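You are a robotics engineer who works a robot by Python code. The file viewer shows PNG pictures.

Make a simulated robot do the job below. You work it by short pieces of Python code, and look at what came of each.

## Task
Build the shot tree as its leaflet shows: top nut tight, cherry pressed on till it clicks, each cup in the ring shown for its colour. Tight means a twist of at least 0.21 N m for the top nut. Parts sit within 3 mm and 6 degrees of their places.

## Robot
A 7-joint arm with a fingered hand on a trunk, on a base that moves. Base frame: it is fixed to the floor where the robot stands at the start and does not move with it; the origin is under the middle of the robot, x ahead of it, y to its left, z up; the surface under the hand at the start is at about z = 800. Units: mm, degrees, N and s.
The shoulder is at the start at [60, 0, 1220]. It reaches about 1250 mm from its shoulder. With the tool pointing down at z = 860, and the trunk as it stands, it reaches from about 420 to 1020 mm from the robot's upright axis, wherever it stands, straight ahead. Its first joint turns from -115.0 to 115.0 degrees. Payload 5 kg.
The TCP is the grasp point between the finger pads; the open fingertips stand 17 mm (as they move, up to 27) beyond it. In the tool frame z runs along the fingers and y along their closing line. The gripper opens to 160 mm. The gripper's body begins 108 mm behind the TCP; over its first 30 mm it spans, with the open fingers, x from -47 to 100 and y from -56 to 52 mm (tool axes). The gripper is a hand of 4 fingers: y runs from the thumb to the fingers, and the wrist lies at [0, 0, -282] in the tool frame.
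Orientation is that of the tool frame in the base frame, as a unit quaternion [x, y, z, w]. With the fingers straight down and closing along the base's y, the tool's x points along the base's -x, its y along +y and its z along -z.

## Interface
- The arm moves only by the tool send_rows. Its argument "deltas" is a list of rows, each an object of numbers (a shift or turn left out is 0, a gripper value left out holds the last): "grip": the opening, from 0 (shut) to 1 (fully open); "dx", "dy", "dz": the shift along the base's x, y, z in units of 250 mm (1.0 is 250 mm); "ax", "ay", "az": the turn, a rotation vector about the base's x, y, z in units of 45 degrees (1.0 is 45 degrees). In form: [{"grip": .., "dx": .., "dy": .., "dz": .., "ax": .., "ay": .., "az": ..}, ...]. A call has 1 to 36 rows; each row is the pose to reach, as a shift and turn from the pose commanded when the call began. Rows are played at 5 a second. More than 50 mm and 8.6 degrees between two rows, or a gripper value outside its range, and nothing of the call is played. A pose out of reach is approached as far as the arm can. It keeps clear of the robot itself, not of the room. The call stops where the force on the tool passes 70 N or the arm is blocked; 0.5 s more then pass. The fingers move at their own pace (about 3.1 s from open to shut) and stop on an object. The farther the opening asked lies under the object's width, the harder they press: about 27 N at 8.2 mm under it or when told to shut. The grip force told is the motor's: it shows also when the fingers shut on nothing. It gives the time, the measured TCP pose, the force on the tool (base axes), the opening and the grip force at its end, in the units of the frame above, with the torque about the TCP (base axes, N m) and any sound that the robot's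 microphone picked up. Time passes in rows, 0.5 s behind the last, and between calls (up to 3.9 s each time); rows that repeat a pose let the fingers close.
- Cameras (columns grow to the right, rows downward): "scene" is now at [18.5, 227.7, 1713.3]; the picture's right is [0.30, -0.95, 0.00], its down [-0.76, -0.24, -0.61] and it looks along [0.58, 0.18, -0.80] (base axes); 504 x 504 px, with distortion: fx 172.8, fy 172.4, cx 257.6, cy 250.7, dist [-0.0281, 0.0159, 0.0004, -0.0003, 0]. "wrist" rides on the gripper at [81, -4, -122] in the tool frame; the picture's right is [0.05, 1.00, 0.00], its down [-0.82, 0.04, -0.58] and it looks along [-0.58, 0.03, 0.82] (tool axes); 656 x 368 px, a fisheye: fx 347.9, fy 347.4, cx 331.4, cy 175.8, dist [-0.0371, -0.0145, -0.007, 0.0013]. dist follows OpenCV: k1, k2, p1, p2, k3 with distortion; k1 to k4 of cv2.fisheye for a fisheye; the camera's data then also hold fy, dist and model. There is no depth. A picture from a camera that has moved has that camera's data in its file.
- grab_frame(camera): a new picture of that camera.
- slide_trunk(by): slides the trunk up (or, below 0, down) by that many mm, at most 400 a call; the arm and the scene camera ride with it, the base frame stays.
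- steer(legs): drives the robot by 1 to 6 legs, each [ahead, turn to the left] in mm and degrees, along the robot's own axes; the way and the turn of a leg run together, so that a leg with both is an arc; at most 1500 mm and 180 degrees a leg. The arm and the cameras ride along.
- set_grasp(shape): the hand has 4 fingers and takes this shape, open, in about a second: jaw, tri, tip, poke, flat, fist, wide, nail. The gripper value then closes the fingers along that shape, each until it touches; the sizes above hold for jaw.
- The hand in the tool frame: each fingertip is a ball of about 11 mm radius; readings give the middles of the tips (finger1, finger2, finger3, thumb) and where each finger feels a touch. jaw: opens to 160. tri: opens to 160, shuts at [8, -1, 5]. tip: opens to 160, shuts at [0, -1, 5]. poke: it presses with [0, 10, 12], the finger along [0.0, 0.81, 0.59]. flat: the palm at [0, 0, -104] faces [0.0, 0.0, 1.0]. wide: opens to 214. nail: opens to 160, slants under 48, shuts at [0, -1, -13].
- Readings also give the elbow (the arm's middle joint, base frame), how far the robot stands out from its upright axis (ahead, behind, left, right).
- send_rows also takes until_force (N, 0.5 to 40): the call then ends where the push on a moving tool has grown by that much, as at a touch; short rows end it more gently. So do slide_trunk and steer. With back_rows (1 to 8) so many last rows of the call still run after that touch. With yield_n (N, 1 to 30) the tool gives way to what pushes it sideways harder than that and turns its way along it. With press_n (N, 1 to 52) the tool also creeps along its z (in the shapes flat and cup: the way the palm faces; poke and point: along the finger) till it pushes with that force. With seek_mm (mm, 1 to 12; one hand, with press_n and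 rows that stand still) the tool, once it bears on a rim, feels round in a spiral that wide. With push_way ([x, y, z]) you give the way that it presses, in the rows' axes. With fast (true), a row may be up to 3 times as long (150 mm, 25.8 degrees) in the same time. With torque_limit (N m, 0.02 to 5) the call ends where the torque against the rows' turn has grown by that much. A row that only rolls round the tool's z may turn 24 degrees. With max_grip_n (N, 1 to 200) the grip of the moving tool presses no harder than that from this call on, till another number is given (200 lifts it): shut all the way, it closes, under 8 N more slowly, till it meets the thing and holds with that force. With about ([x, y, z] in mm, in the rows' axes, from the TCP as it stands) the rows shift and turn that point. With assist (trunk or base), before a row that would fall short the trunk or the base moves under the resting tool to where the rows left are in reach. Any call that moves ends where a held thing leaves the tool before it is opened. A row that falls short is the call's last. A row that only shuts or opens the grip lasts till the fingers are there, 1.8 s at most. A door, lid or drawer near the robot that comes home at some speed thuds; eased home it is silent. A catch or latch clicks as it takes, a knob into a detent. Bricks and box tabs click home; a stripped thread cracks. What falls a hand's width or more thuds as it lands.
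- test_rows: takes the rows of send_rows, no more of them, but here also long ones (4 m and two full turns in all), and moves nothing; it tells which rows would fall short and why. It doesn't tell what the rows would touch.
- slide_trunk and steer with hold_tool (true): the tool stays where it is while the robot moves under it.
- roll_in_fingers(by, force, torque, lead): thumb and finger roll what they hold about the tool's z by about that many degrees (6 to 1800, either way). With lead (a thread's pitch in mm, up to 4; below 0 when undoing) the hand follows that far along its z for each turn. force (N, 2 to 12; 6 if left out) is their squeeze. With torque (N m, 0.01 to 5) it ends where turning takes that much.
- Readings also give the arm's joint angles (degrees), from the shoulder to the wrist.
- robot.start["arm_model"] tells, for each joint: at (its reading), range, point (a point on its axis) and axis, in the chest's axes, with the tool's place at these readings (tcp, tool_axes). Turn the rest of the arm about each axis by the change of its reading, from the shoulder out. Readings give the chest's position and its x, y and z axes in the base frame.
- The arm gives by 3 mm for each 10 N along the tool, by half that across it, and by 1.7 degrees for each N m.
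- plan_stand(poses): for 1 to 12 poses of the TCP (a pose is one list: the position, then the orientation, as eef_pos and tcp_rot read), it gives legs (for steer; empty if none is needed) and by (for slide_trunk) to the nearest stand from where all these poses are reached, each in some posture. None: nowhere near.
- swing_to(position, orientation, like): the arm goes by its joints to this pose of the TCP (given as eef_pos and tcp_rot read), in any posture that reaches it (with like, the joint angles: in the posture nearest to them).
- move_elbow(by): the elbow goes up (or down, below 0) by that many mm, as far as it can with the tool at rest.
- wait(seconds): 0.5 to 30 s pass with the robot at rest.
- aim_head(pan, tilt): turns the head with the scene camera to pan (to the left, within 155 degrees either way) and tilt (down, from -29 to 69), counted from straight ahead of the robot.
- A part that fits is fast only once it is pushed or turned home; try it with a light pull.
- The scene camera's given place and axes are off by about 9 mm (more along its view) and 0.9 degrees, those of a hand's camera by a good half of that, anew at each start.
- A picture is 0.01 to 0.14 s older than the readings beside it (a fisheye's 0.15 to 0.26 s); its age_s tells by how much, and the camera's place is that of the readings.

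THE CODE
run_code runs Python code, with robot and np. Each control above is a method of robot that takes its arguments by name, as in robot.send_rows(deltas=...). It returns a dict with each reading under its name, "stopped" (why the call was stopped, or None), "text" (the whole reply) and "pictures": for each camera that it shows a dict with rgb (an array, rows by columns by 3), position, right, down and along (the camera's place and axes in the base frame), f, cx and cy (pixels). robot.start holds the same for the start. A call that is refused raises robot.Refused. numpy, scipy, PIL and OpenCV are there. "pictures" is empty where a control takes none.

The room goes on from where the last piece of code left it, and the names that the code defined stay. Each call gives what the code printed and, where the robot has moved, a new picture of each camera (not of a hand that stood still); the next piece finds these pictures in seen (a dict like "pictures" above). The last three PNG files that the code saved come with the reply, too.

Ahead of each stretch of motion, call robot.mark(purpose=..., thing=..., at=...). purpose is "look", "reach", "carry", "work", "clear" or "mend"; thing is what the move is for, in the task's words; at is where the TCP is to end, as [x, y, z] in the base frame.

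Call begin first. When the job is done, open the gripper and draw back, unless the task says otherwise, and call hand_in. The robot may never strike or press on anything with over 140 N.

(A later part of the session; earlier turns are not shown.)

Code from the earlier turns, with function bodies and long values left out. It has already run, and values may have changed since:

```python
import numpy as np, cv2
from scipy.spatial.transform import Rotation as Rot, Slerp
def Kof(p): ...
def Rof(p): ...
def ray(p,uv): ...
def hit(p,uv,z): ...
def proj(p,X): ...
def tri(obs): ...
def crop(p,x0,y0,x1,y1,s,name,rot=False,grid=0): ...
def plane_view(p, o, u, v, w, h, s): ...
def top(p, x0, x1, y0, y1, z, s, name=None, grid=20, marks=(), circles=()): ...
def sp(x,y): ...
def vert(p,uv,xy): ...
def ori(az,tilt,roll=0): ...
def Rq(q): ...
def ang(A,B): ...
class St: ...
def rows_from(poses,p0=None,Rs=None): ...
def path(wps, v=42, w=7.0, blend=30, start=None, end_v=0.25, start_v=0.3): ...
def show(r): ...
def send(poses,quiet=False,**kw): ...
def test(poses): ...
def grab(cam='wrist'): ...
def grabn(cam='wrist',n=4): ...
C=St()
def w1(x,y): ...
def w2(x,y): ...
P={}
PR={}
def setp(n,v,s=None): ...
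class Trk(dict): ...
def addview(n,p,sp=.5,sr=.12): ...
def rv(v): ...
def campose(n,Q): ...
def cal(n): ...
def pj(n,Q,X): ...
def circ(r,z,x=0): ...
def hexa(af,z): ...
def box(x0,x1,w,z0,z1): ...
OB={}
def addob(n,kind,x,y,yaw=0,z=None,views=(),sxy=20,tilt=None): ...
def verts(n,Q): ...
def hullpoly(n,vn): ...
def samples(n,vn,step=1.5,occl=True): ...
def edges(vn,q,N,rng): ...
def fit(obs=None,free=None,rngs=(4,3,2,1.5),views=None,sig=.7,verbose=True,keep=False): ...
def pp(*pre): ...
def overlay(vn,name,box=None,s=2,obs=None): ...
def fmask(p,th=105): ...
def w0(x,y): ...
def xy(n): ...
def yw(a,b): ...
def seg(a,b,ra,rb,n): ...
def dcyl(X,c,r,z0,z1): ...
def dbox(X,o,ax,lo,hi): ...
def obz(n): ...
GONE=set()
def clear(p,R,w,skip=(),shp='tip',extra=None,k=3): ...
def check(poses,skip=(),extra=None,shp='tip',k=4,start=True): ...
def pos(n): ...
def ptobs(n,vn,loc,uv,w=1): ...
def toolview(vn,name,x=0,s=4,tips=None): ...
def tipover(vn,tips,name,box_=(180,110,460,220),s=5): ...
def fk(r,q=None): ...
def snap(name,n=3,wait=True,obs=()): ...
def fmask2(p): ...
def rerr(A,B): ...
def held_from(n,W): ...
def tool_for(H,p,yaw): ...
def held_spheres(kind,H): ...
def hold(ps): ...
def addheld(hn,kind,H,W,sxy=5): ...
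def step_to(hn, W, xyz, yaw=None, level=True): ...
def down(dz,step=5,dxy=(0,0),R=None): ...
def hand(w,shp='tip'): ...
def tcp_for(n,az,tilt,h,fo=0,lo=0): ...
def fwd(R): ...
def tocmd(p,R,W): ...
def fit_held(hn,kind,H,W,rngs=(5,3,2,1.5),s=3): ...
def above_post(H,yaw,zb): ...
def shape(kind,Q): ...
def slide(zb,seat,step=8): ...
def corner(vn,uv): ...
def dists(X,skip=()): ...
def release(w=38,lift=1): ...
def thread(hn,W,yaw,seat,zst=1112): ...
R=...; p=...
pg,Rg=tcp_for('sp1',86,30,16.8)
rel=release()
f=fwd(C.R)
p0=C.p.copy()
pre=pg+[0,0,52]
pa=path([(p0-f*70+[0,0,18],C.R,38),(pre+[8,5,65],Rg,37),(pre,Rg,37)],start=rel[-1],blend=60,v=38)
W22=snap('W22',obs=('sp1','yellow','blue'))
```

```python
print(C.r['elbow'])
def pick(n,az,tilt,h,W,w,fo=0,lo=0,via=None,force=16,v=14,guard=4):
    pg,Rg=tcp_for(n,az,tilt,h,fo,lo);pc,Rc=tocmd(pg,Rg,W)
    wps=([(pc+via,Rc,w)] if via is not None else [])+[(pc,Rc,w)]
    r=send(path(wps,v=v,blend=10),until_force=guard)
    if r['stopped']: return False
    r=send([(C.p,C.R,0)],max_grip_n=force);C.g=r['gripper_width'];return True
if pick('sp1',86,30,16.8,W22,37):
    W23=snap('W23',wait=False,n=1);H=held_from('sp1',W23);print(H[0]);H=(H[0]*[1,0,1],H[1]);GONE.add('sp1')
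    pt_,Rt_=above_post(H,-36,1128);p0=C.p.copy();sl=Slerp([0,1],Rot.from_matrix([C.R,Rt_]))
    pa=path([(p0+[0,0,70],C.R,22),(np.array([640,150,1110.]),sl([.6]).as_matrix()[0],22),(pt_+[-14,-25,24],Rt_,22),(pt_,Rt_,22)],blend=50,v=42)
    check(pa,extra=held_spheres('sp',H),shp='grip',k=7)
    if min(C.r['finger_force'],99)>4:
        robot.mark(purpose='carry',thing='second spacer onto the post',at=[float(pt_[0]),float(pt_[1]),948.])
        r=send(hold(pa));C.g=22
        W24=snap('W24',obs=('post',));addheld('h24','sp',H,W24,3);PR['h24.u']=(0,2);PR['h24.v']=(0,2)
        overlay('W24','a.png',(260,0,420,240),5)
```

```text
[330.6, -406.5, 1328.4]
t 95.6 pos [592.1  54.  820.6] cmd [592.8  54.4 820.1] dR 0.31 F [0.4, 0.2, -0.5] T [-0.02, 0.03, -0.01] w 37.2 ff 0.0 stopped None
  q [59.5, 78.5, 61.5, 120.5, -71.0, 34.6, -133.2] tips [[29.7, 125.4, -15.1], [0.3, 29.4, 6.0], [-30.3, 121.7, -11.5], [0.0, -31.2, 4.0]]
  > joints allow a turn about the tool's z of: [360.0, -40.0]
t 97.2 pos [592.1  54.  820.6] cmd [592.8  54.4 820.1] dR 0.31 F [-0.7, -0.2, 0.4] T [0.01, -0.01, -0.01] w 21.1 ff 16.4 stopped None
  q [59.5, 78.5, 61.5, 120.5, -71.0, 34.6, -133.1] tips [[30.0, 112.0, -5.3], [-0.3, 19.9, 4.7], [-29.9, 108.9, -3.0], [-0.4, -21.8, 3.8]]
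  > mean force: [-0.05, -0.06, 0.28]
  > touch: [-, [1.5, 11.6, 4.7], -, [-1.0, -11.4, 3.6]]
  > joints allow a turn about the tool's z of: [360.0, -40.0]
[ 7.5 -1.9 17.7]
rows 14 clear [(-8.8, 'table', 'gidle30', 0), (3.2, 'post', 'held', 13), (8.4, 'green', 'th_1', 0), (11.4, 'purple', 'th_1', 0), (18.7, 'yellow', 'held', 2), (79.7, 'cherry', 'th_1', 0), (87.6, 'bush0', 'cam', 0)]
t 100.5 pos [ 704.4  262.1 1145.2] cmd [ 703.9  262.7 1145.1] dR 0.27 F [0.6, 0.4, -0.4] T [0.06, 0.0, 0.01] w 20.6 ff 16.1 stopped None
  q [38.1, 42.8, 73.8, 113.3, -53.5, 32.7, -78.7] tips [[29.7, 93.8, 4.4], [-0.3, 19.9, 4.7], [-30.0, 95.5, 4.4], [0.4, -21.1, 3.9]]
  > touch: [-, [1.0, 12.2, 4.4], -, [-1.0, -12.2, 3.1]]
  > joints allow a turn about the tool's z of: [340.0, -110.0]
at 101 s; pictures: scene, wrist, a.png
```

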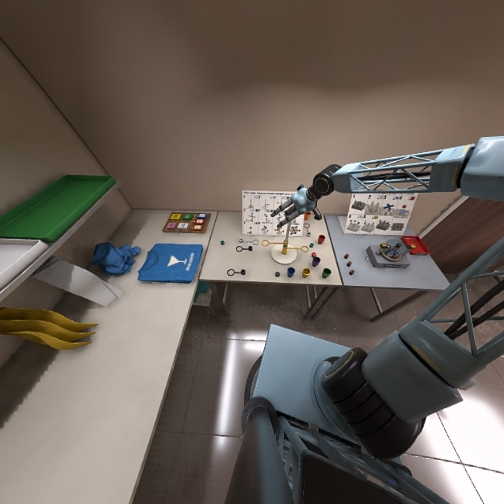

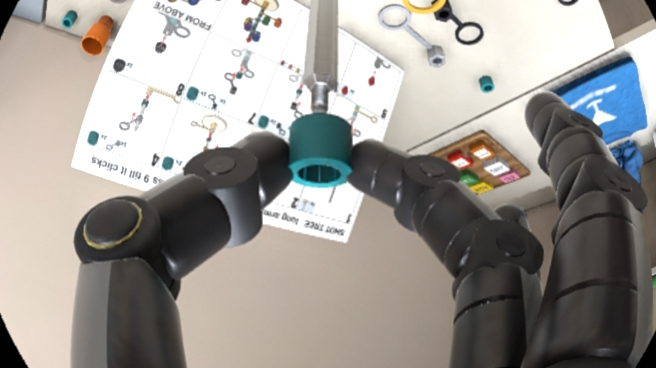

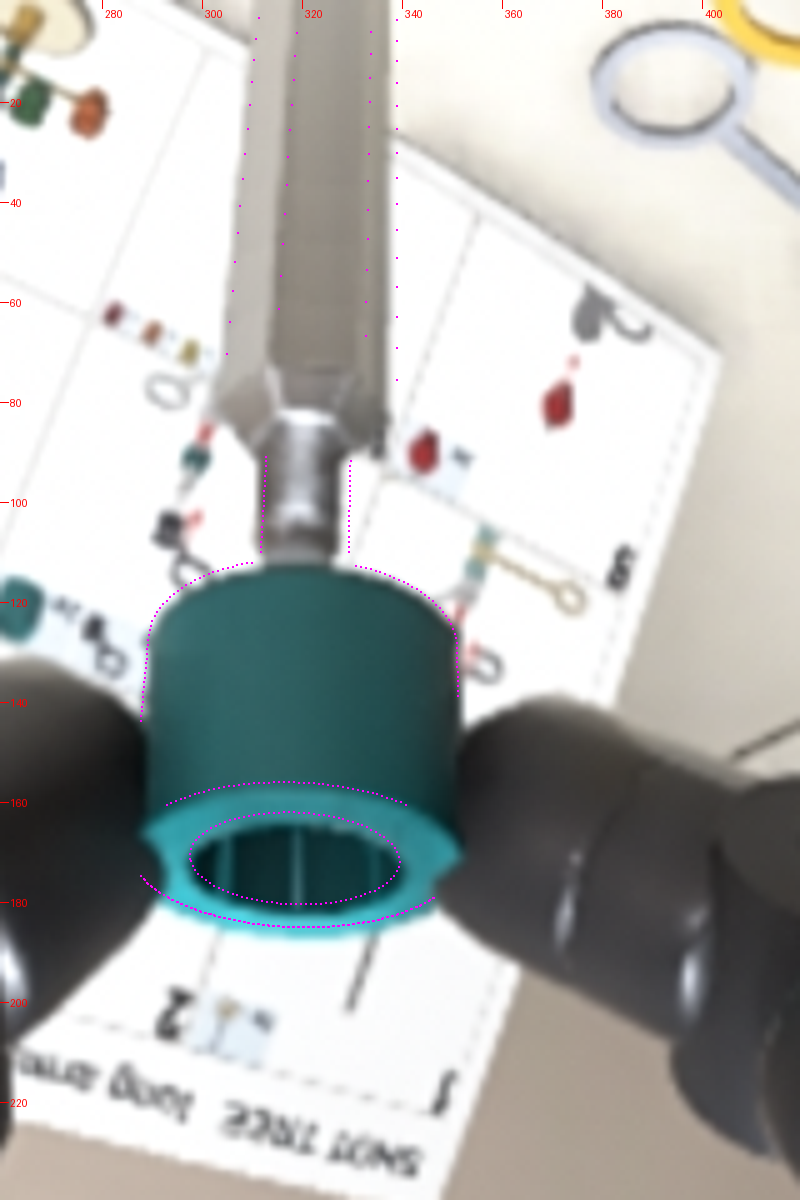

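```python
def fit_above(hn,W,round_=False):
    fit([hn,'post'],rngs=(4,3,2,1.5),views=[W['name']],free=lambda k:k.split('.')[0] in(hn,W['name']))
    H=held_from(hn,W)
    if round_:
        f=fwd(W['R']);df=(W['R']@H[0]-W['R']@[0,0,5])@f;print('depth off pinch line',df)
        P[hn+'.x']-=.5*df*f[0];P[hn+'.y']-=.5*df*f[1];P[hn+'.z']+=.5*df*.5;P[hn+'.u']*=.5;P[hn+'.v']*=.5
    pp(W['name'],hn);print('offset to post',pos('post')[:2]-pos(hn)[:2]);return held_from(hn,W)
H=fit_above('h24',W24,True)
r=thread('h24',W24,None,905+24)
W25=snap('W25');addheld('h25','sp',H,W25,2);print(pos('h25'),C.r['elbow'])
overlay('W25','a.png',s=2,obs=['h25','post','arm2'])
```

```text
h24/W24 0.38 post/W24 0.41
depth off pinch line -1.3203345924483862
W24.tx=0.48(0.27) W24.rx=-0.03(0.11) W24.ty=0.22(0.42) W24.ry=0.07(0.10) W24.tz=-0.02(0.47) W24.rz=0.00(0.10)
h24.x=705.70(0.51) h24.y=265.56(0.59) h24.z=1128.21(0.55) h24.u=0.09(0.51) h24.v=0.06(0.58)
offset to post [ 1.  -0.4]
t 104.3 pos [ 706.5  264.  1092.4] cmd [ 706.5  264.  1092.4] dR 0.00 F [0.3, 0.6, -1.6] T [0.02, -0.04, 0.03] w 21.0 ff 16.6 stopped None
  q [34.3, 43.7, 66.9, 115.2, -58.1, 26.9, -75.3] tips [[29.7, 93.8, 4.4], [-0.1, 20.1, 6.2], [-30.0, 95.5, 4.4], [0.4, -21.1, 3.9]]
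  > touch: [-, [1.5, 11.7, 4.5], -, [-1.4, -11.8, 4.1]]
  > joints allow a turn about the tool's z of: [350.0, -110.0]
t 108.4 pos [705.6 263.4 953.5] cmd [705.6 263.4 953.5] dR 0.00 F [0.5, 0.8, 0.9] T [0.04, -0.01, -0.02] w 20.9 ff 16.1 stopped None
  q [16.7, 44.8, 40.4, 116.9, -75.8, 7.9, -57.4] tips [[29.7, 93.8, 4.4], [-0.1, 20.1, 6.2], [-30.0, 95.5, 4.4], [0.4, -21.1, 3.9]]
  > touch: [-, [1.3, 11.9, 5.2], -, [-1.1, -12.5, 3.6]]
  > joints allow a turn about the tool's z of: [360.0, -120.0]
t 109.9 pos [705.2 262.2 948.1] cmd [705.2 262.2 948.1] dR 0.00 F [0.2, -0.6, 1.7] T [0.02, 0.03, 0.01] w 20.3 ff 15.9 stopped stopped in row 5: the force on the tool changed by as much as was asked; the commanded pose now lies on the row's line, as far along as the tool got
  q [14.9, 44.6, 37.9, 116.8, -77.2, 6.2, -55.6] tips [[29.7, 93.8, 4.4], [-0.1, 20.1, 6.2], [-30.0, 95.5, 4.4], [0.4, -21.1, 3.9]]
  > touch: [-, [0.9, 12.7, 5.3], -, [-0.9, -12.0, 4.1]]
  > joints allow a turn about the tool's z of: [360.0, -120.0]
  > stopped in row 5: the force on the tool changed by as much as was asked; the commanded pose now lies on the row's line, as far along as the tool got
went 144.30000000000007 bottom at 931.2107134052668 expected 929
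[706.4 264.3 930.1] [426.8, -72.3, 1549.5]
at 110 s; pictures: scene, wrist, a.png
```

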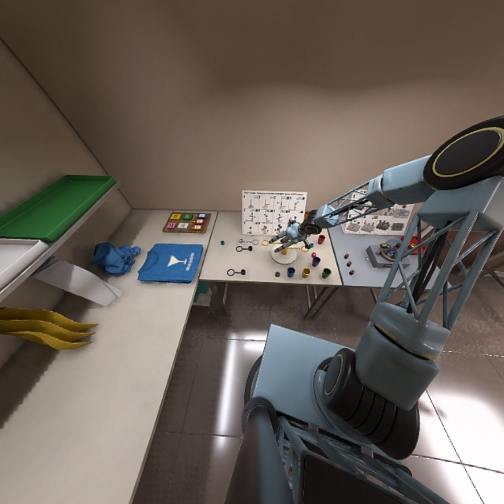

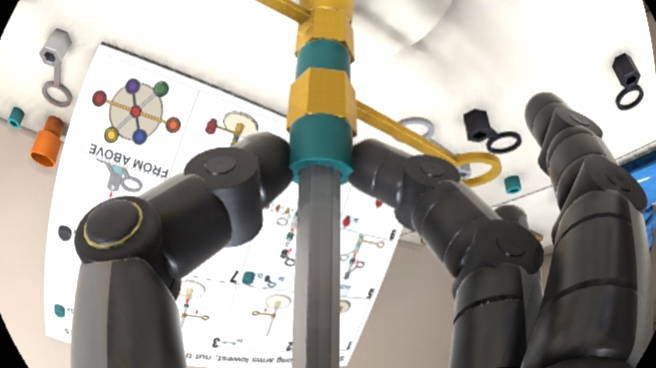

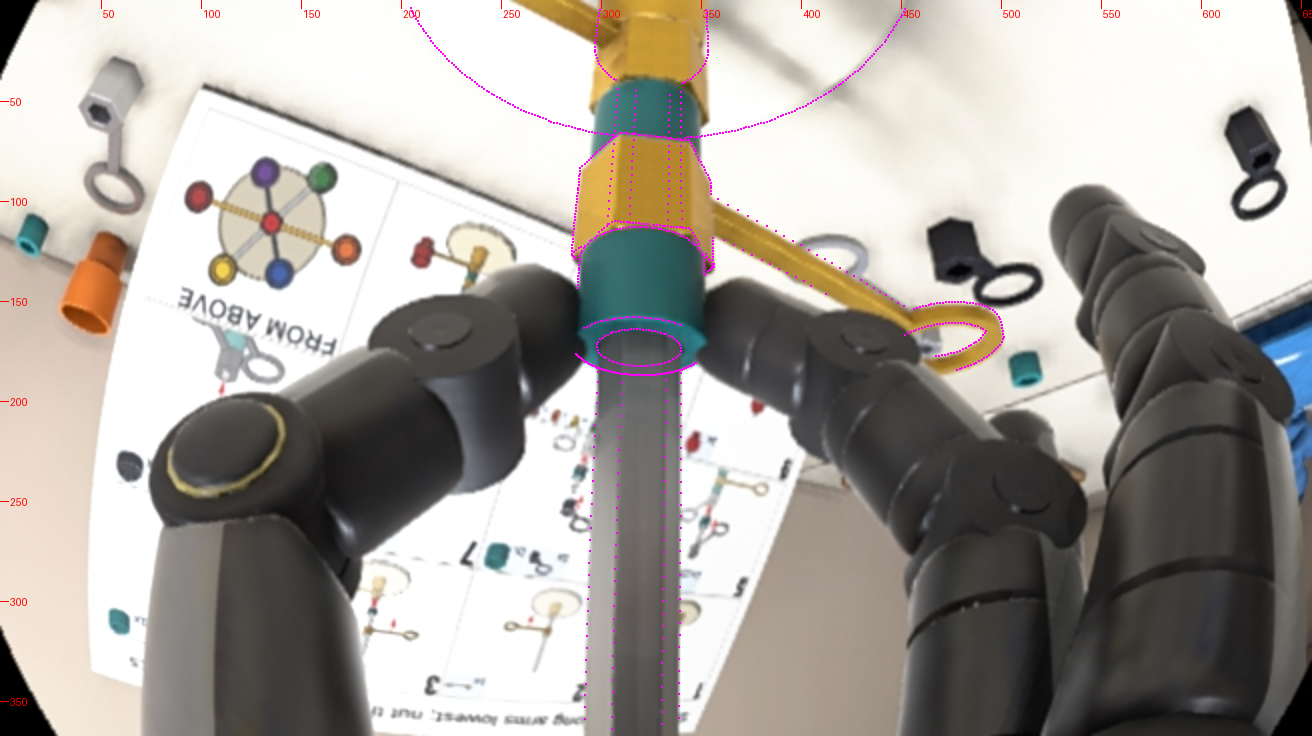

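```python
addob('s2','sp',P['post.x'],P['post.y'],z=(929,1))
for n in('h24','h25'): OB[n]['views']=[]
pg,Rg=tcp_for('sA',44,30,17.5)
rel=release();f=fwd(C.R);p0=C.p.copy()
pre=pg-Rg[:,2]*50+[0,-4,0]
pa=path([(p0-f*70+[0,0,12],C.R,38),(np.array([720,110,955.]),ori(47,30),37),(pre+[-25,-20,55],Rg,37),(pre,Rg,37)],start=rel[-1],blend=60,v=40)
check(rel+pa,k=6);check(pa[2:],k=4,start=False);test(rel+pa);check(path([(pg,Rg,37)],start=pa[-1],v=14),start=False)
robot.mark(purpose='clear',thing='second spacer',at=[float(x) for x in p0-f*70+[0,0,12]])
r=send(rel,quiet=True)
robot.mark(purpose='reach',thing='first middle (silver) arm',at=[float(x) for x in pg])
r=send(pa)
W26=snap('W26',obs=('sA','sp3'))
fit(rngs=(4,3,2,1.5),views=['W26'],verbose=True);pp('W26','sA');print(W26['tcp']-W26['cmd'],rerr(W26['R'],W26['cmdR']))
overlay('W26','a.png',s=2,obs=['sA','sp3','orange','sp2'])
```

```text
rows 15 clear [(0.4, 's2', 'f2_0', 0), (5.4, 'post', 'f2_0', 0), (6.4, 'arm2', 'f2_0', 0), (18.3, 'arm1', 'idle30', 13), (27.2, 'red', 'th_0', 13), (28.5, 's1', 'f2_0', 0)]
rows 11 clear [(18.3, 'arm1', 'idle30', 8), (27.2, 'red', 'th_0', 8), (32.7, 'sA', 'f2_0', 9), (43.6, 's2', 'idle-30', 4)]
every row is in reach
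fingertips at the last pose, as now bent (base frame): [[815.0, 161.0, 848.0], [886.0, 126.0, 861.0], [852.0, 198.0, 878.0], [914.0, 96.0, 863.0]]
rows 7 clear [(5.0, 'sA', 'th_0', 5), (5.6, 'table', 'f2_0', 5), (10.3, 'leaflet', 'f2_0', 5), (17.3, 'red', 'cam', 5)]
t 115.5 pos [896.8 109.8 866.8] cmd [897.7 109.9 866.9] dR 0.48 F [0.1, -0.8, -0.3] T [-0.01, -0.01, -0.02] w 38.6 ff 0.0 stopped None
  q [32.0, 70.7, 52.3, 89.3, -63.8, 24.8, -92.9] tips [[30.2, 124.6, -14.7], [0.3, 29.5, 5.4], [-29.5, 125.2, -15.2], [-0.2, -32.5, 3.8]]
  > joints allow a turn about the tool's z of: [360.0, -80.0]
sA/W26 0.33 sp3/W26 0.16
W26.tx=-0.10(0.36) W26.rx=0.06(0.09) W26.ty=-0.19(0.35) W26.ry=-0.02(0.08) W26.tz=0.13(0.43) W26.rz=0.02(0.09)
sA.x=918.12(0.38) sA.y=132.24(0.39) sA.a=12.91(0.15)
[-0.6 -1.3  0.2] [ 0.2 -0.2  0.4]
at 116 s; pictures: scene, wrist, a.png
```

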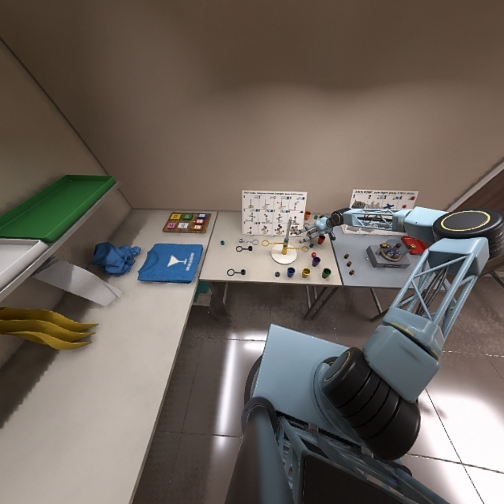

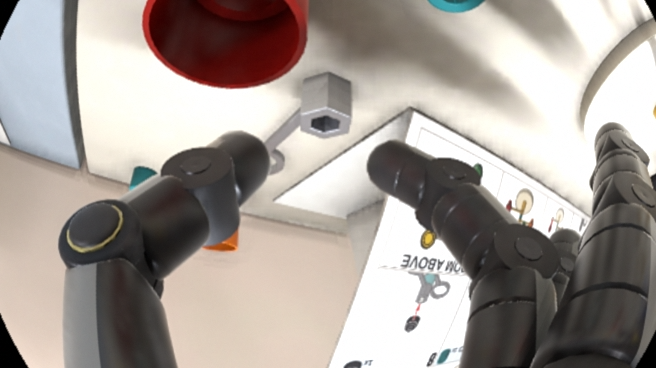

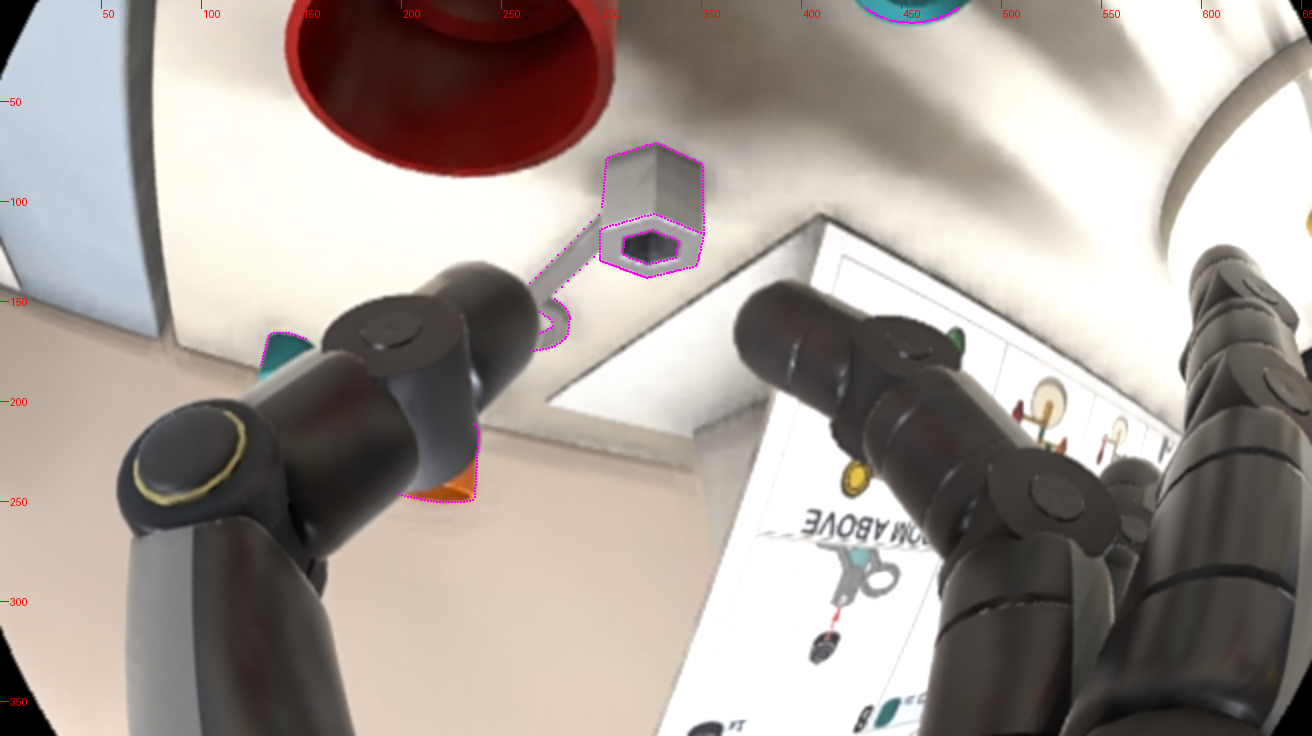

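```python
if pick('sA',43.5,30,17.8,W26,37):
    W27=snap('W27',wait=False,n=1);H=held_from('sA',W27);print(H[0]);H=(H[0]*[1,0,1],H[1]);GONE.add('sA')
    pt_,Rt_=above_post(H,-15.6,1129);p0=C.p.copy();sl=Slerp([0,1],Rot.from_matrix([C.R,Rt_]))
    pa=path([(p0+[-6,-8,70],C.R,22),(np.array([810,130,1140.]),sl([.6]).as_matrix()[0],22),(pt_+[22,-25,26],Rt_,22),(pt_,Rt_,22)],blend=50,v=42)
    check(pa,extra=held_spheres('silv',H),shp='grip',k=7)
    if C.r['finger_force']>4:
        robot.mark(purpose='carry',thing='first middle (silver) arm onto the post',at=[float(pt_[0]),float(pt_[1]),971.])
        r=send(hold(pa));C.g=22
        W28=snap('W28',obs=('post',));addheld('h28','silv',H,W28,3)
        H=fit_above('h28',W28)
        overlay('W28','a.png',(200,0,420,260),4)
```

```text
t 118.7 pos [916.1 133.6 822.6] cmd [916.2 132.5 823.7] dR 0.32 F [0.5, 0.0, -0.4] T [0.0, 0.01, -0.03] w 38.6 ff 0.0 stopped None
  q [27.4, 74.6, 49.8, 84.1, -65.2, 24.0, -90.8] tips [[30.2, 124.6, -14.7], [0.3, 29.5, 5.4], [-29.5, 125.2, -15.2], [-0.2, -32.5, 3.8]]
  > joints allow a turn about the tool's z of: [360.0, -80.0]
t 120.5 pos [916.  133.6 822.7] cmd [916.2 132.5 823.7] dR 0.43 F [-0.4, -0.1, 0.7] T [0.0, 0.01, -0.05] w 23.1 ff 16.3 stopped None
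  q [27.4, 74.6, 49.8, 84.1, -65.3, 23.9, -90.7] tips [[30.7, 106.6, -2.4], [0.0, 22.0, 6.0], [-29.6, 106.1, -1.7], [-0.1, -22.1, 4.2]]
  > mean force: [0.03, 0.01, 0.16]
  > touch: [-, [0.2, 13.9, 5.3], -, [0.0, -12.6, 3.5]]
  > joints allow a turn about the tool's z of: [360.0, -80.0]
[ 9.8 -2.1 19.2]
rows 15 clear [(-4.7, 'table', 'gidle30', 0), (4.1, 'post', 'held', 14), (9.6, 'leaflet', 'gidle-30', 0), (21.4, 'red', 'cam', 0), (32.5, 'orange', 'held', 1), (37.0, 'sp2', 'gidle30', 0), (42.2, 'arm1', 'idle30', 1)]
t 124.0 pos [ 701.8  262.6 1145.1] cmd [ 704.5  264.1 1148.5] dR 0.29 F [0.5, 0.7, -0.4] T [0.01, 0.02, 0.02] w 23.1 ff 16.4 stopped None
  q [16.9, 25.2, 49.8, 116.2, -58.2, 28.0, -31.4] tips [[29.9, 94.0, 4.6], [0.0, 22.0, 6.0], [-29.1, 94.8, 4.3], [-0.2, -22.4, 2.7]]
  > touch: [-, [-0.4, 14.5, 4.8], -, [0.8, -11.7, 3.8]]
  > joints allow a turn about the tool's z of: [310.0, -150.0]
h28/W28 0.50 post/W28 0.21
W28.tx=0.26(0.28) W28.rx=-0.00(0.12) W28.ty=-0.00(0.49) W28.ry=0.06(0.10) W28.tz=0.03(0.47) W28.rz=0.06(0.10)
h28.x=701.55(0.75) h28.y=264.26(0.27) h28.a=-17.10(0.43) h28.z=1125.74(0.62) h28.u=-0.60(0.51) h28.v=0.88(0.35)
offset to post [5.2 0.8]
at 125 s; pictures: scene, wrist, a.png
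```

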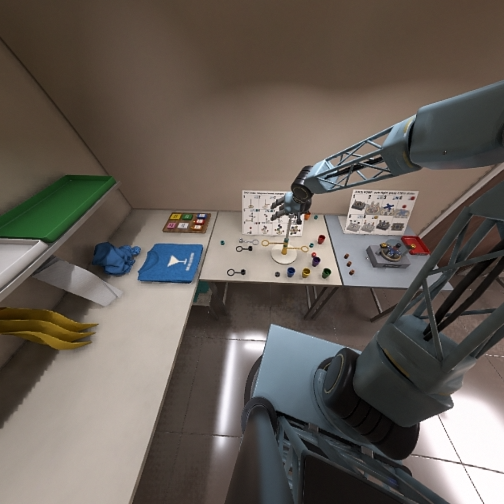

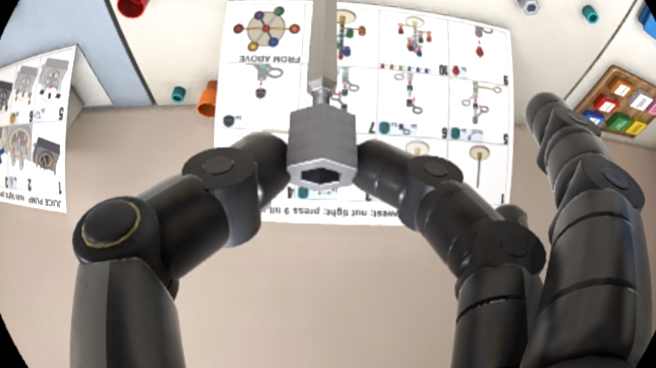

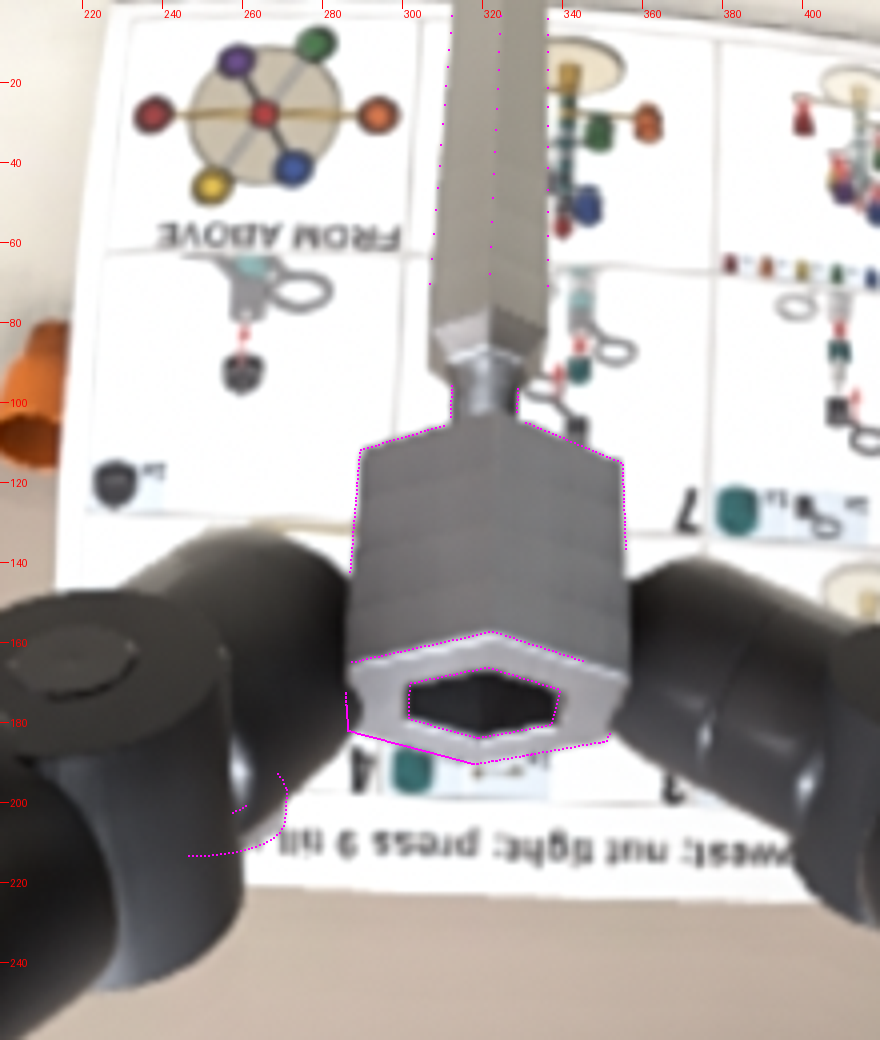

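```python
print(H[0],W28['tcp']-W28['cmd'])
def thread(hn,W,yaw,seat,zst=1112):
    p,R=step_to(hn,W,[P['post.x'],P['post.y'],zst],yaw);dz=C.p[2]-p[2]
    us=(.25,.65,1) if np.linalg.norm(p[:2]-C.p[:2])<3 else (.1,.35,.7,1)
    r=send([(np.r_[p[:2],C.p[2]-dz*u],R,None) for u in us],quiet=True)
    z0=r['eef_pos'][2];n=min(36,zst-seat-8)
    r=send(down(n,4),until_force=5,yield_n=1.2)
    zb=zst-(z0-C.p[2])
    if r['stopped']: print('stopped with bottom at',zb);return r
    return slide(zb,seat)
r=thread('h28',W28,-15.6,949.3)
W29=snap('W29');addheld('h29','silv',H,W29,2);print(pos('h29'),P['h29.a'],C.r['elbow'])
overlay('W29','a.png',s=2,obs=['h29','arm2'])
```

```text
[ 9.7  0.4 18.4] [-3.4 -0.9 -1.9]
t 127.3 pos [ 709.4  264.6 1119.6] cmd [ 709.4  264.6 1119.6] dR 0.00 F [-0.3, -0.9, 0.1] T [-0.05, 0.02, 0.02] w 23.4 ff 16.0 stopped stopped in row 6: the force on the tool changed by as much as was asked; the commanded pose now lies on the row's line, as far along as the tool got
  q [13.7, 26.5, 45.1, 117.2, -64.2, 23.5, -27.0] tips [[29.9, 94.0, 4.6], [0.5, 21.9, 5.0], [-29.1, 94.8, 4.3], [-0.2, -22.4, 2.7]]
  > touch: [-, [-0.1, 14.6, 5.1], -, [0.5, -10.8, 3.6]]
  > joints allow a turn about the tool's z of: [320.0, -150.0]
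  > stopped in row 6: the force on the tool changed by as much as was asked; the commanded pose now lies on the row's line, as far along as the tool got
stopped with bottom at 1096.8999999999999
[ 710.2  266.  1101.1] -15.631618550272657 [310.7, -27.1, 1653.6]
at 128 s; pictures: scene, wrist, a.png
```

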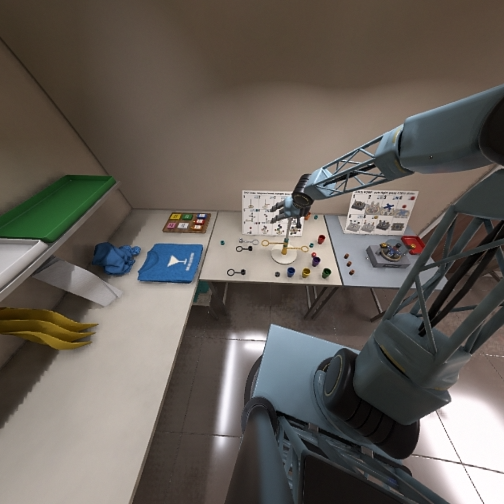

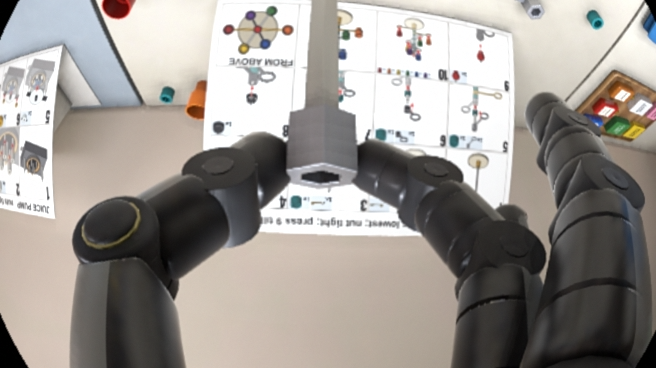

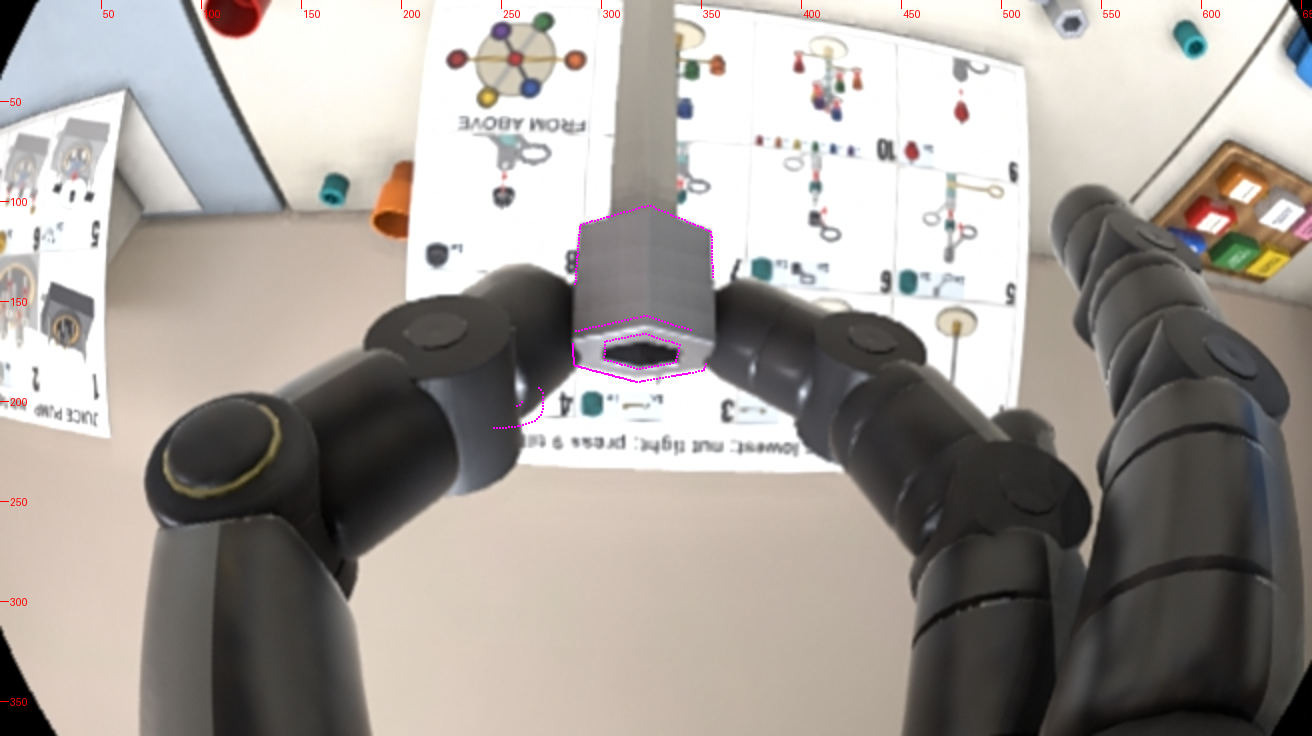

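```python
show(C.r)
OB['post']['views'].append('W29');PR['h29.u']=(0,10);PR['h29.v']=(0,10);P['h29.u']=1.5;P['h29.v']=6;P['h29.z']+=.5;P['h29.x']-=1.5
H2=fit_above('h29',W29);print(H2[0])
overlay('W29','a.png',(230,60,400,240),6)
crop(W28,230,60,400,240,6,'b.png',grid=20)
```

```text
t 127.8 pos [ 709.8  264.6 1119.5] cmd [ 709.4  264.6 1119.6] dR 0.00 F [-1.3, -1.3, -0.2] T [-0.06, 0.03, -0.05] w 23.4 ff 16.0 stopped None
  q [13.7, 26.5, 45.1, 117.2, -64.2, 23.5, -27.0] tips [[29.9, 94.0, 4.6], [0.5, 21.9, 5.0], [-29.1, 94.8, 4.3], [-0.2, -22.4, 2.7]]
  > mean force: [-0.96, -1.49, 0.51]
  > touch: [-, [0.8, 13.8, 4.8], -, [0.0, -12.4, 3.9]]
h29/W29 0.47 post/W29 0.50
W29.tx=0.30(0.27) W29.rx=-0.00(0.12) W29.ty=0.01(0.48) W29.ry=0.05(0.10) W29.tz=0.02(0.46) W29.rz=0.02(0.11)
h29.x=709.17(0.75) h29.y=265.93(0.34) h29.a=-15.86(1.61) h29.z=1101.13(0.61) h29.u=-2.03(0.57) h29.v=4.54(0.41)
offset to post [-2.4 -0.9]
[10.6  0.2 17.9]
at 128 s; pictures: a.png, b.png
```

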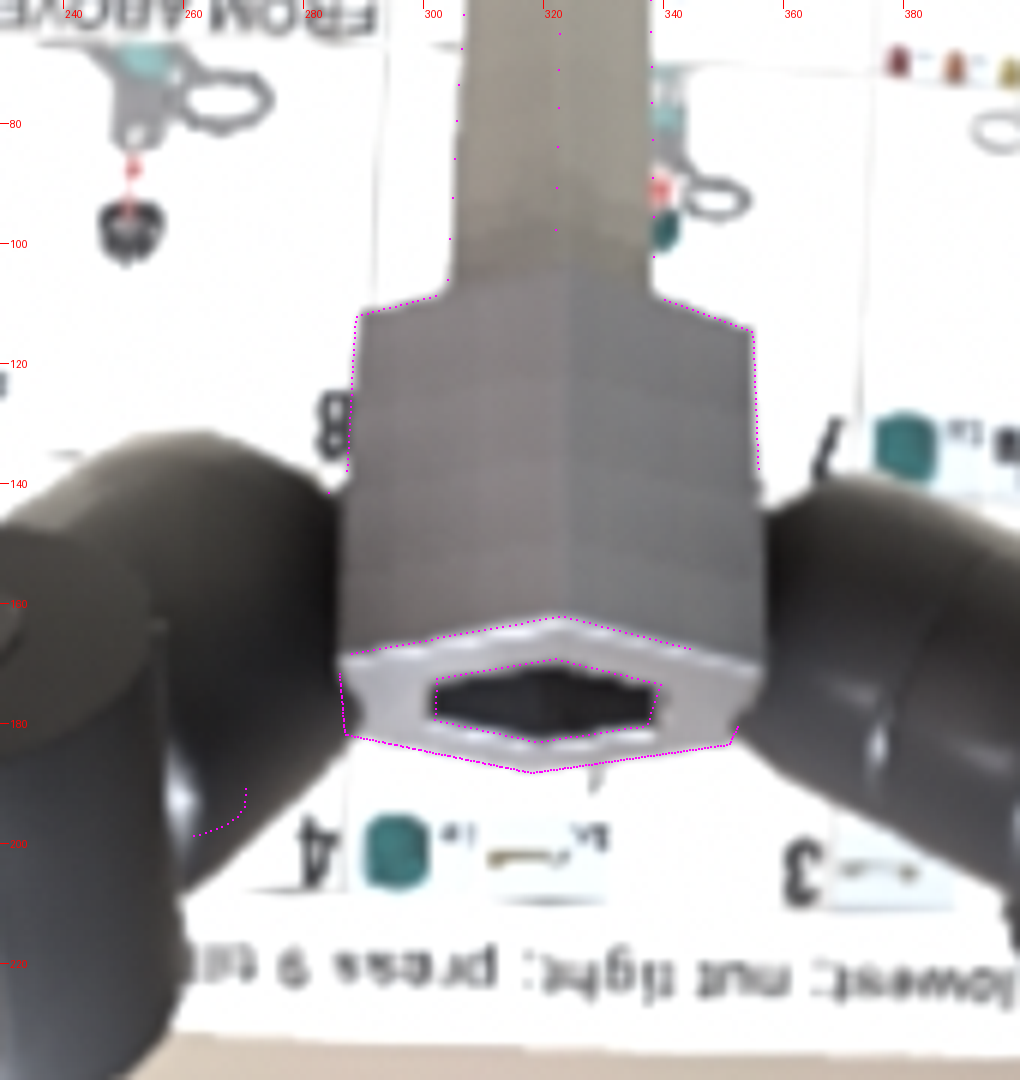

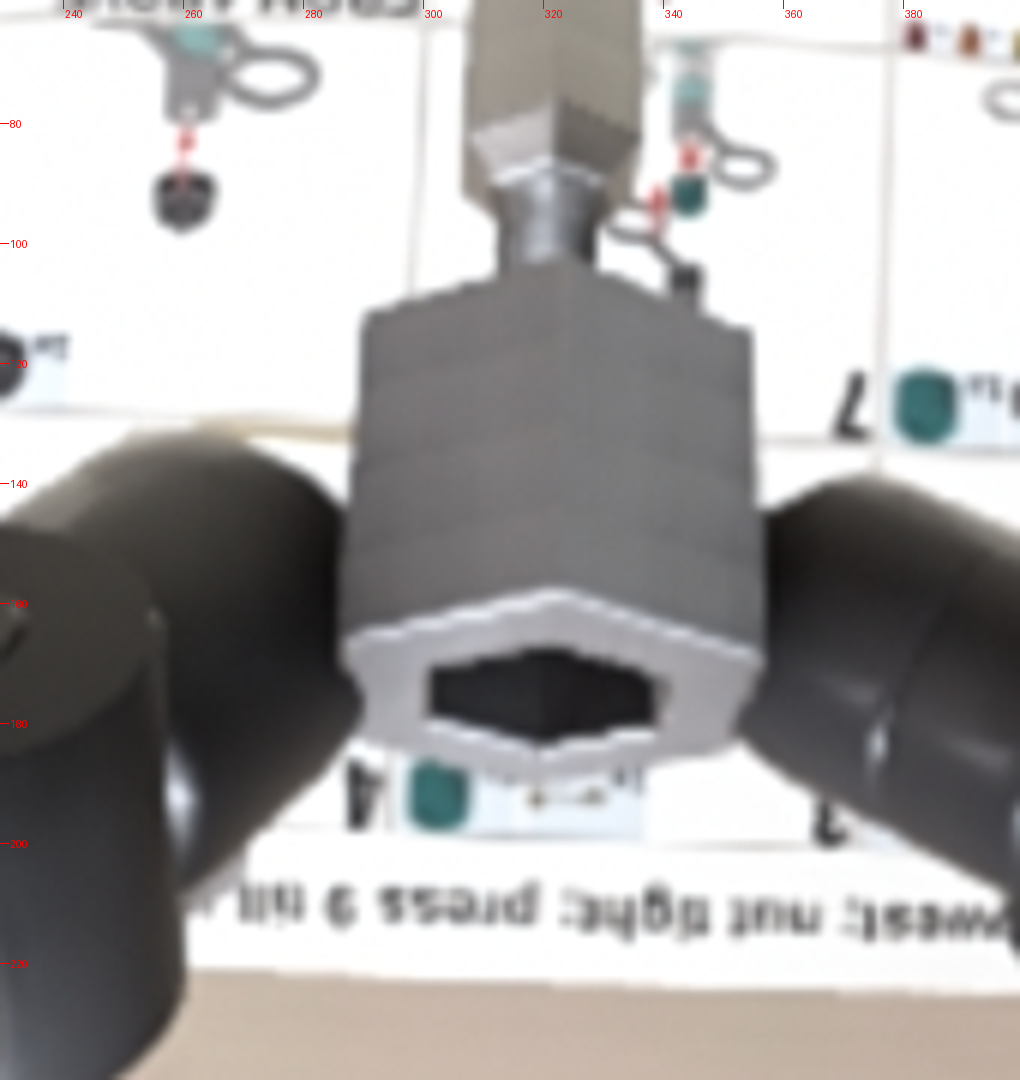

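```python
robot.mark(purpose='mend',thing='first middle (silver) arm, caught on the chamfer of the post',at=[705.,263.,1121.])
p,R=step_to('h29',W29,[P['post.x'],P['post.y'],1103],-15.6)
r=send(hold(path([(p,R,None)],v=3,w=2.5)))
W30=snap('W30',obs=('post',));addheld('h30','silv',H2,W30,2)
H3=fit_above('h30',W30);print(H3[0],C.r['wrist_force'])
overlay('W30','a.png',(230,60,400,240),6)
```

```text
t 129.3 pos [ 704.3  263.1 1123.3] cmd [ 705.5  263.1 1121.4] dR 0.42 F [-0.1, -0.2, -0.4] T [-0.01, 0.02, -0.01] w 23.4 ff 16.5 stopped None
  q [7.6, 22.6, 36.5, 121.3, -79.2, 15.6, -10.3] tips [[29.9, 94.0, 4.6], [0.5, 21.9, 5.0], [-29.1, 94.8, 4.3], [-0.2, -22.4, 2.7]]
  > touch: [-, [0.6, 13.8, 5.4], -, [0.2, -12.8, 4.1]]
  > joints allow a turn about the tool's z of: [330.0, -160.0]
h30/W30 0.53 post/W30 0.38
W30.tx=0.62(0.28) W30.rx=-0.01(0.12) W30.ty=0.03(0.48) W30.ry=0.09(0.10) W30.tz=0.09(0.47) W30.rz=0.02(0.10)
h30.x=705.14(0.77) h30.y=265.16(0.29) h30.a=-14.83(0.46) h30.z=1101.86(0.59) h30.u=0.64(0.51) h30.v=-2.05(0.37)
offset to post [ 1.6 -0.1]
[10.2  0.3 18. ] [1.1, -0.2, 0.0]
at 130 s; pictures: scene, wrist, a.png
```

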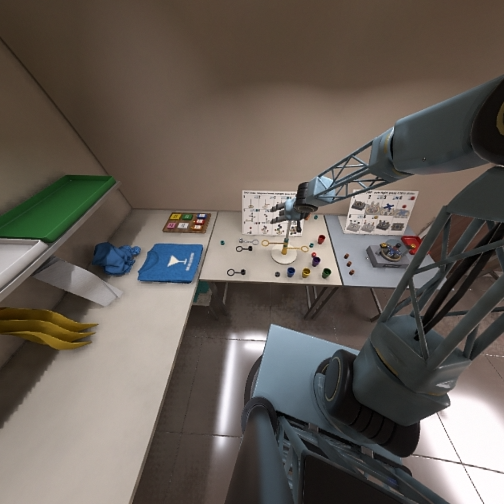

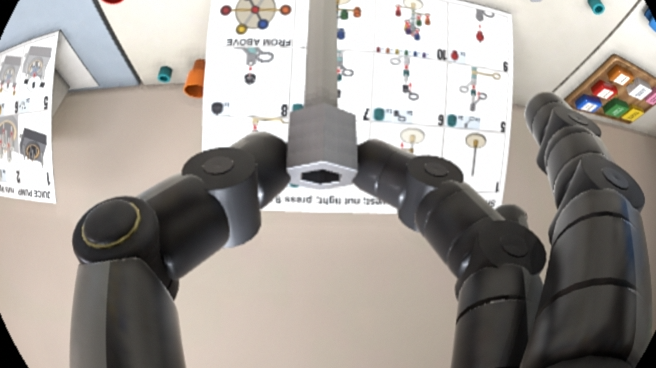

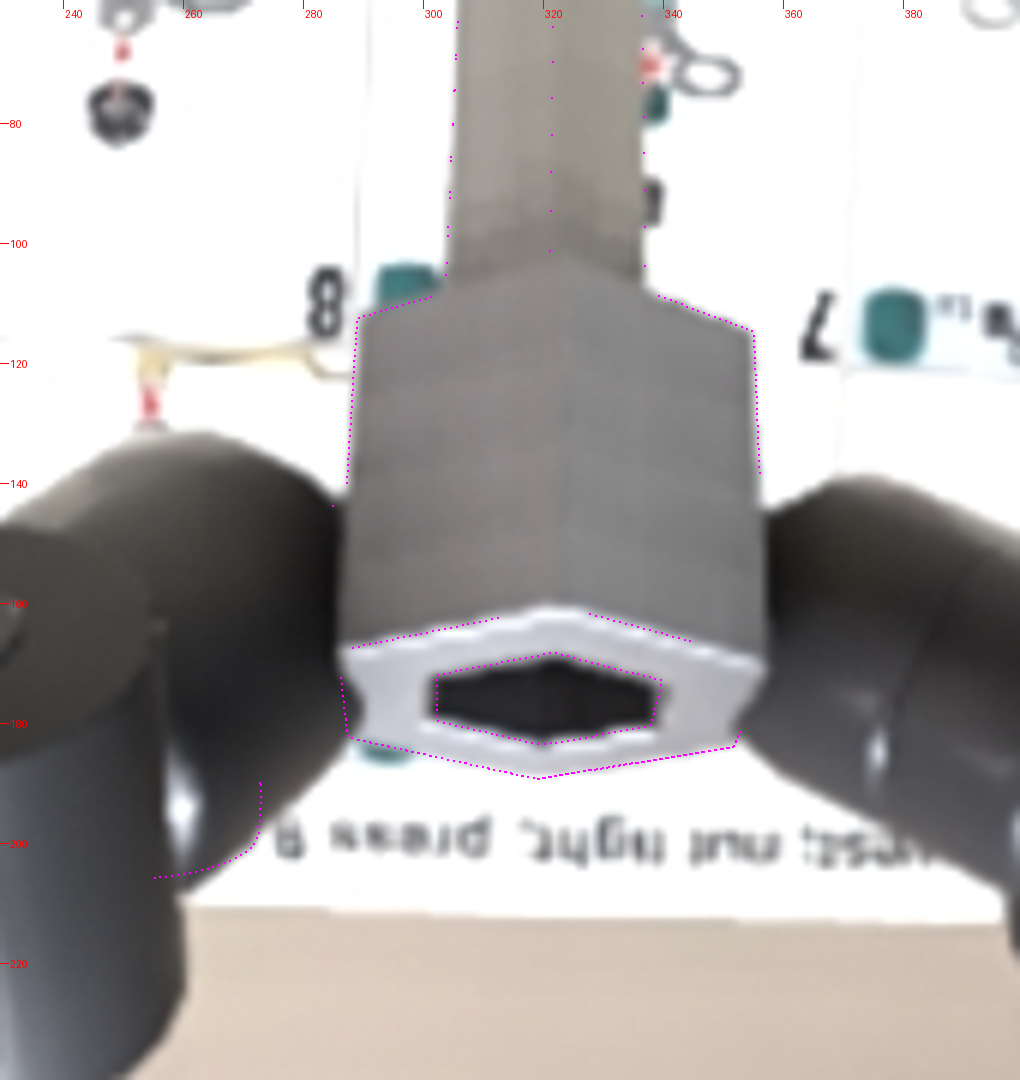

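```python
robot.mark(purpose='carry',thing='first middle (silver) arm down the post',at=[706.,263.,971.])
P['h30.u']*=.5;P['h30.v']*=.5
p,R=step_to('h30',W30,pos('h30')+[.3,0,-1.5],-15.3)
r=send([(p,R,None)],quiet=True);z0=r['eef_pos'][2];zb0=pos('h30')[2]-(W30['rd'][2]-z0)
r=send(down(27,3),until_force=5,yield_n=1.2)
if not r['stopped']: r=slide(zb0-(z0-C.p[2]),949.3)
W31=snap('W31');addheld('h31','silv',H3,W31,2);print(pos('h31'),P['h31.a'],C.r['elbow'])
overlay('W31','a.png',s=2,obs=['h31','arm2'])
```

```text
t 132.5 pos [ 705.7  264.1 1092.2] cmd [ 705.7  264.1 1092.2] dR 0.00 F [-0.7, -0.7, -0.4] T [0.0, 0.02, 0.0] w 23.4 ff 16.0 stopped None
  q [4.5, 25.2, 33.2, 121.4, -86.0, 15.5, -3.2] tips [[29.9, 94.0, 4.6], [0.5, 21.9, 5.0], [-29.1, 94.8, 4.3], [-0.2, -22.4, 2.7]]
  > touch: [-, [0.1, 13.5, 5.0], -, [-0.4, -11.9, 3.6]]
  > joints allow a turn about the tool's z of: [330.0, -170.0]
t 136.0 pos [705.1 263.4 978.5] cmd [705.1 263.4 978.5] dR 0.00 F [1.8, -0.4, -1.1] T [0.04, 0.05, 0.0] w 23.4 ff 16.1 stopped None
  q [7.1, 39.3, 36.8, 122.9, -122.1, 24.8, 27.6] tips [[29.9, 94.0, 4.6], [0.5, 21.9, 5.0], [-29.1, 94.8, 4.3], [-0.2, -22.4, 2.7]]
  > touch: [-, [0.1, 14.3, 4.8], -, [0.0, -11.8, 4.0]]
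  > joints allow a turn about the tool's z of: [190.0, -250.0]
t 137.6 pos [705.  263.9 970.2] cmd [705.  263.9 970.2] dR 0.00 F [0.0, -0.1, 1.1] T [0.01, -0.02, 0.0] w 23.3 ff 15.8 stopped stopped in row 5: the force on the tool changed by as much as was asked; the commanded pose now lies on the row's line, as far along as the tool got
  q [7.3, 40.6, 37.1, 122.8, -123.6, 25.8, 28.5] tips [[29.9, 94.0, 4.6], [0.5, 21.9, 5.0], [-29.1, 94.8, 4.3], [-0.2, -22.4, 2.7]]
  > touch: [-, [0.4, 12.7, 4.6], -, [-0.3, -11.7, 4.3]]
  > joints allow a turn about the tool's z of: [190.0, -250.0]
  > stopped in row 5: the force on the tool changed by as much as was asked; the commanded pose now lies on the row's line, as far along as the tool got
went 122.0 bottom at 948.9613343872027 expected 949.3
[707.  265.8 950.6] -15.200503685705762 [411.1, -19.5, 1576.0]
at 138 s; pictures: scene, wrist, a.png
```

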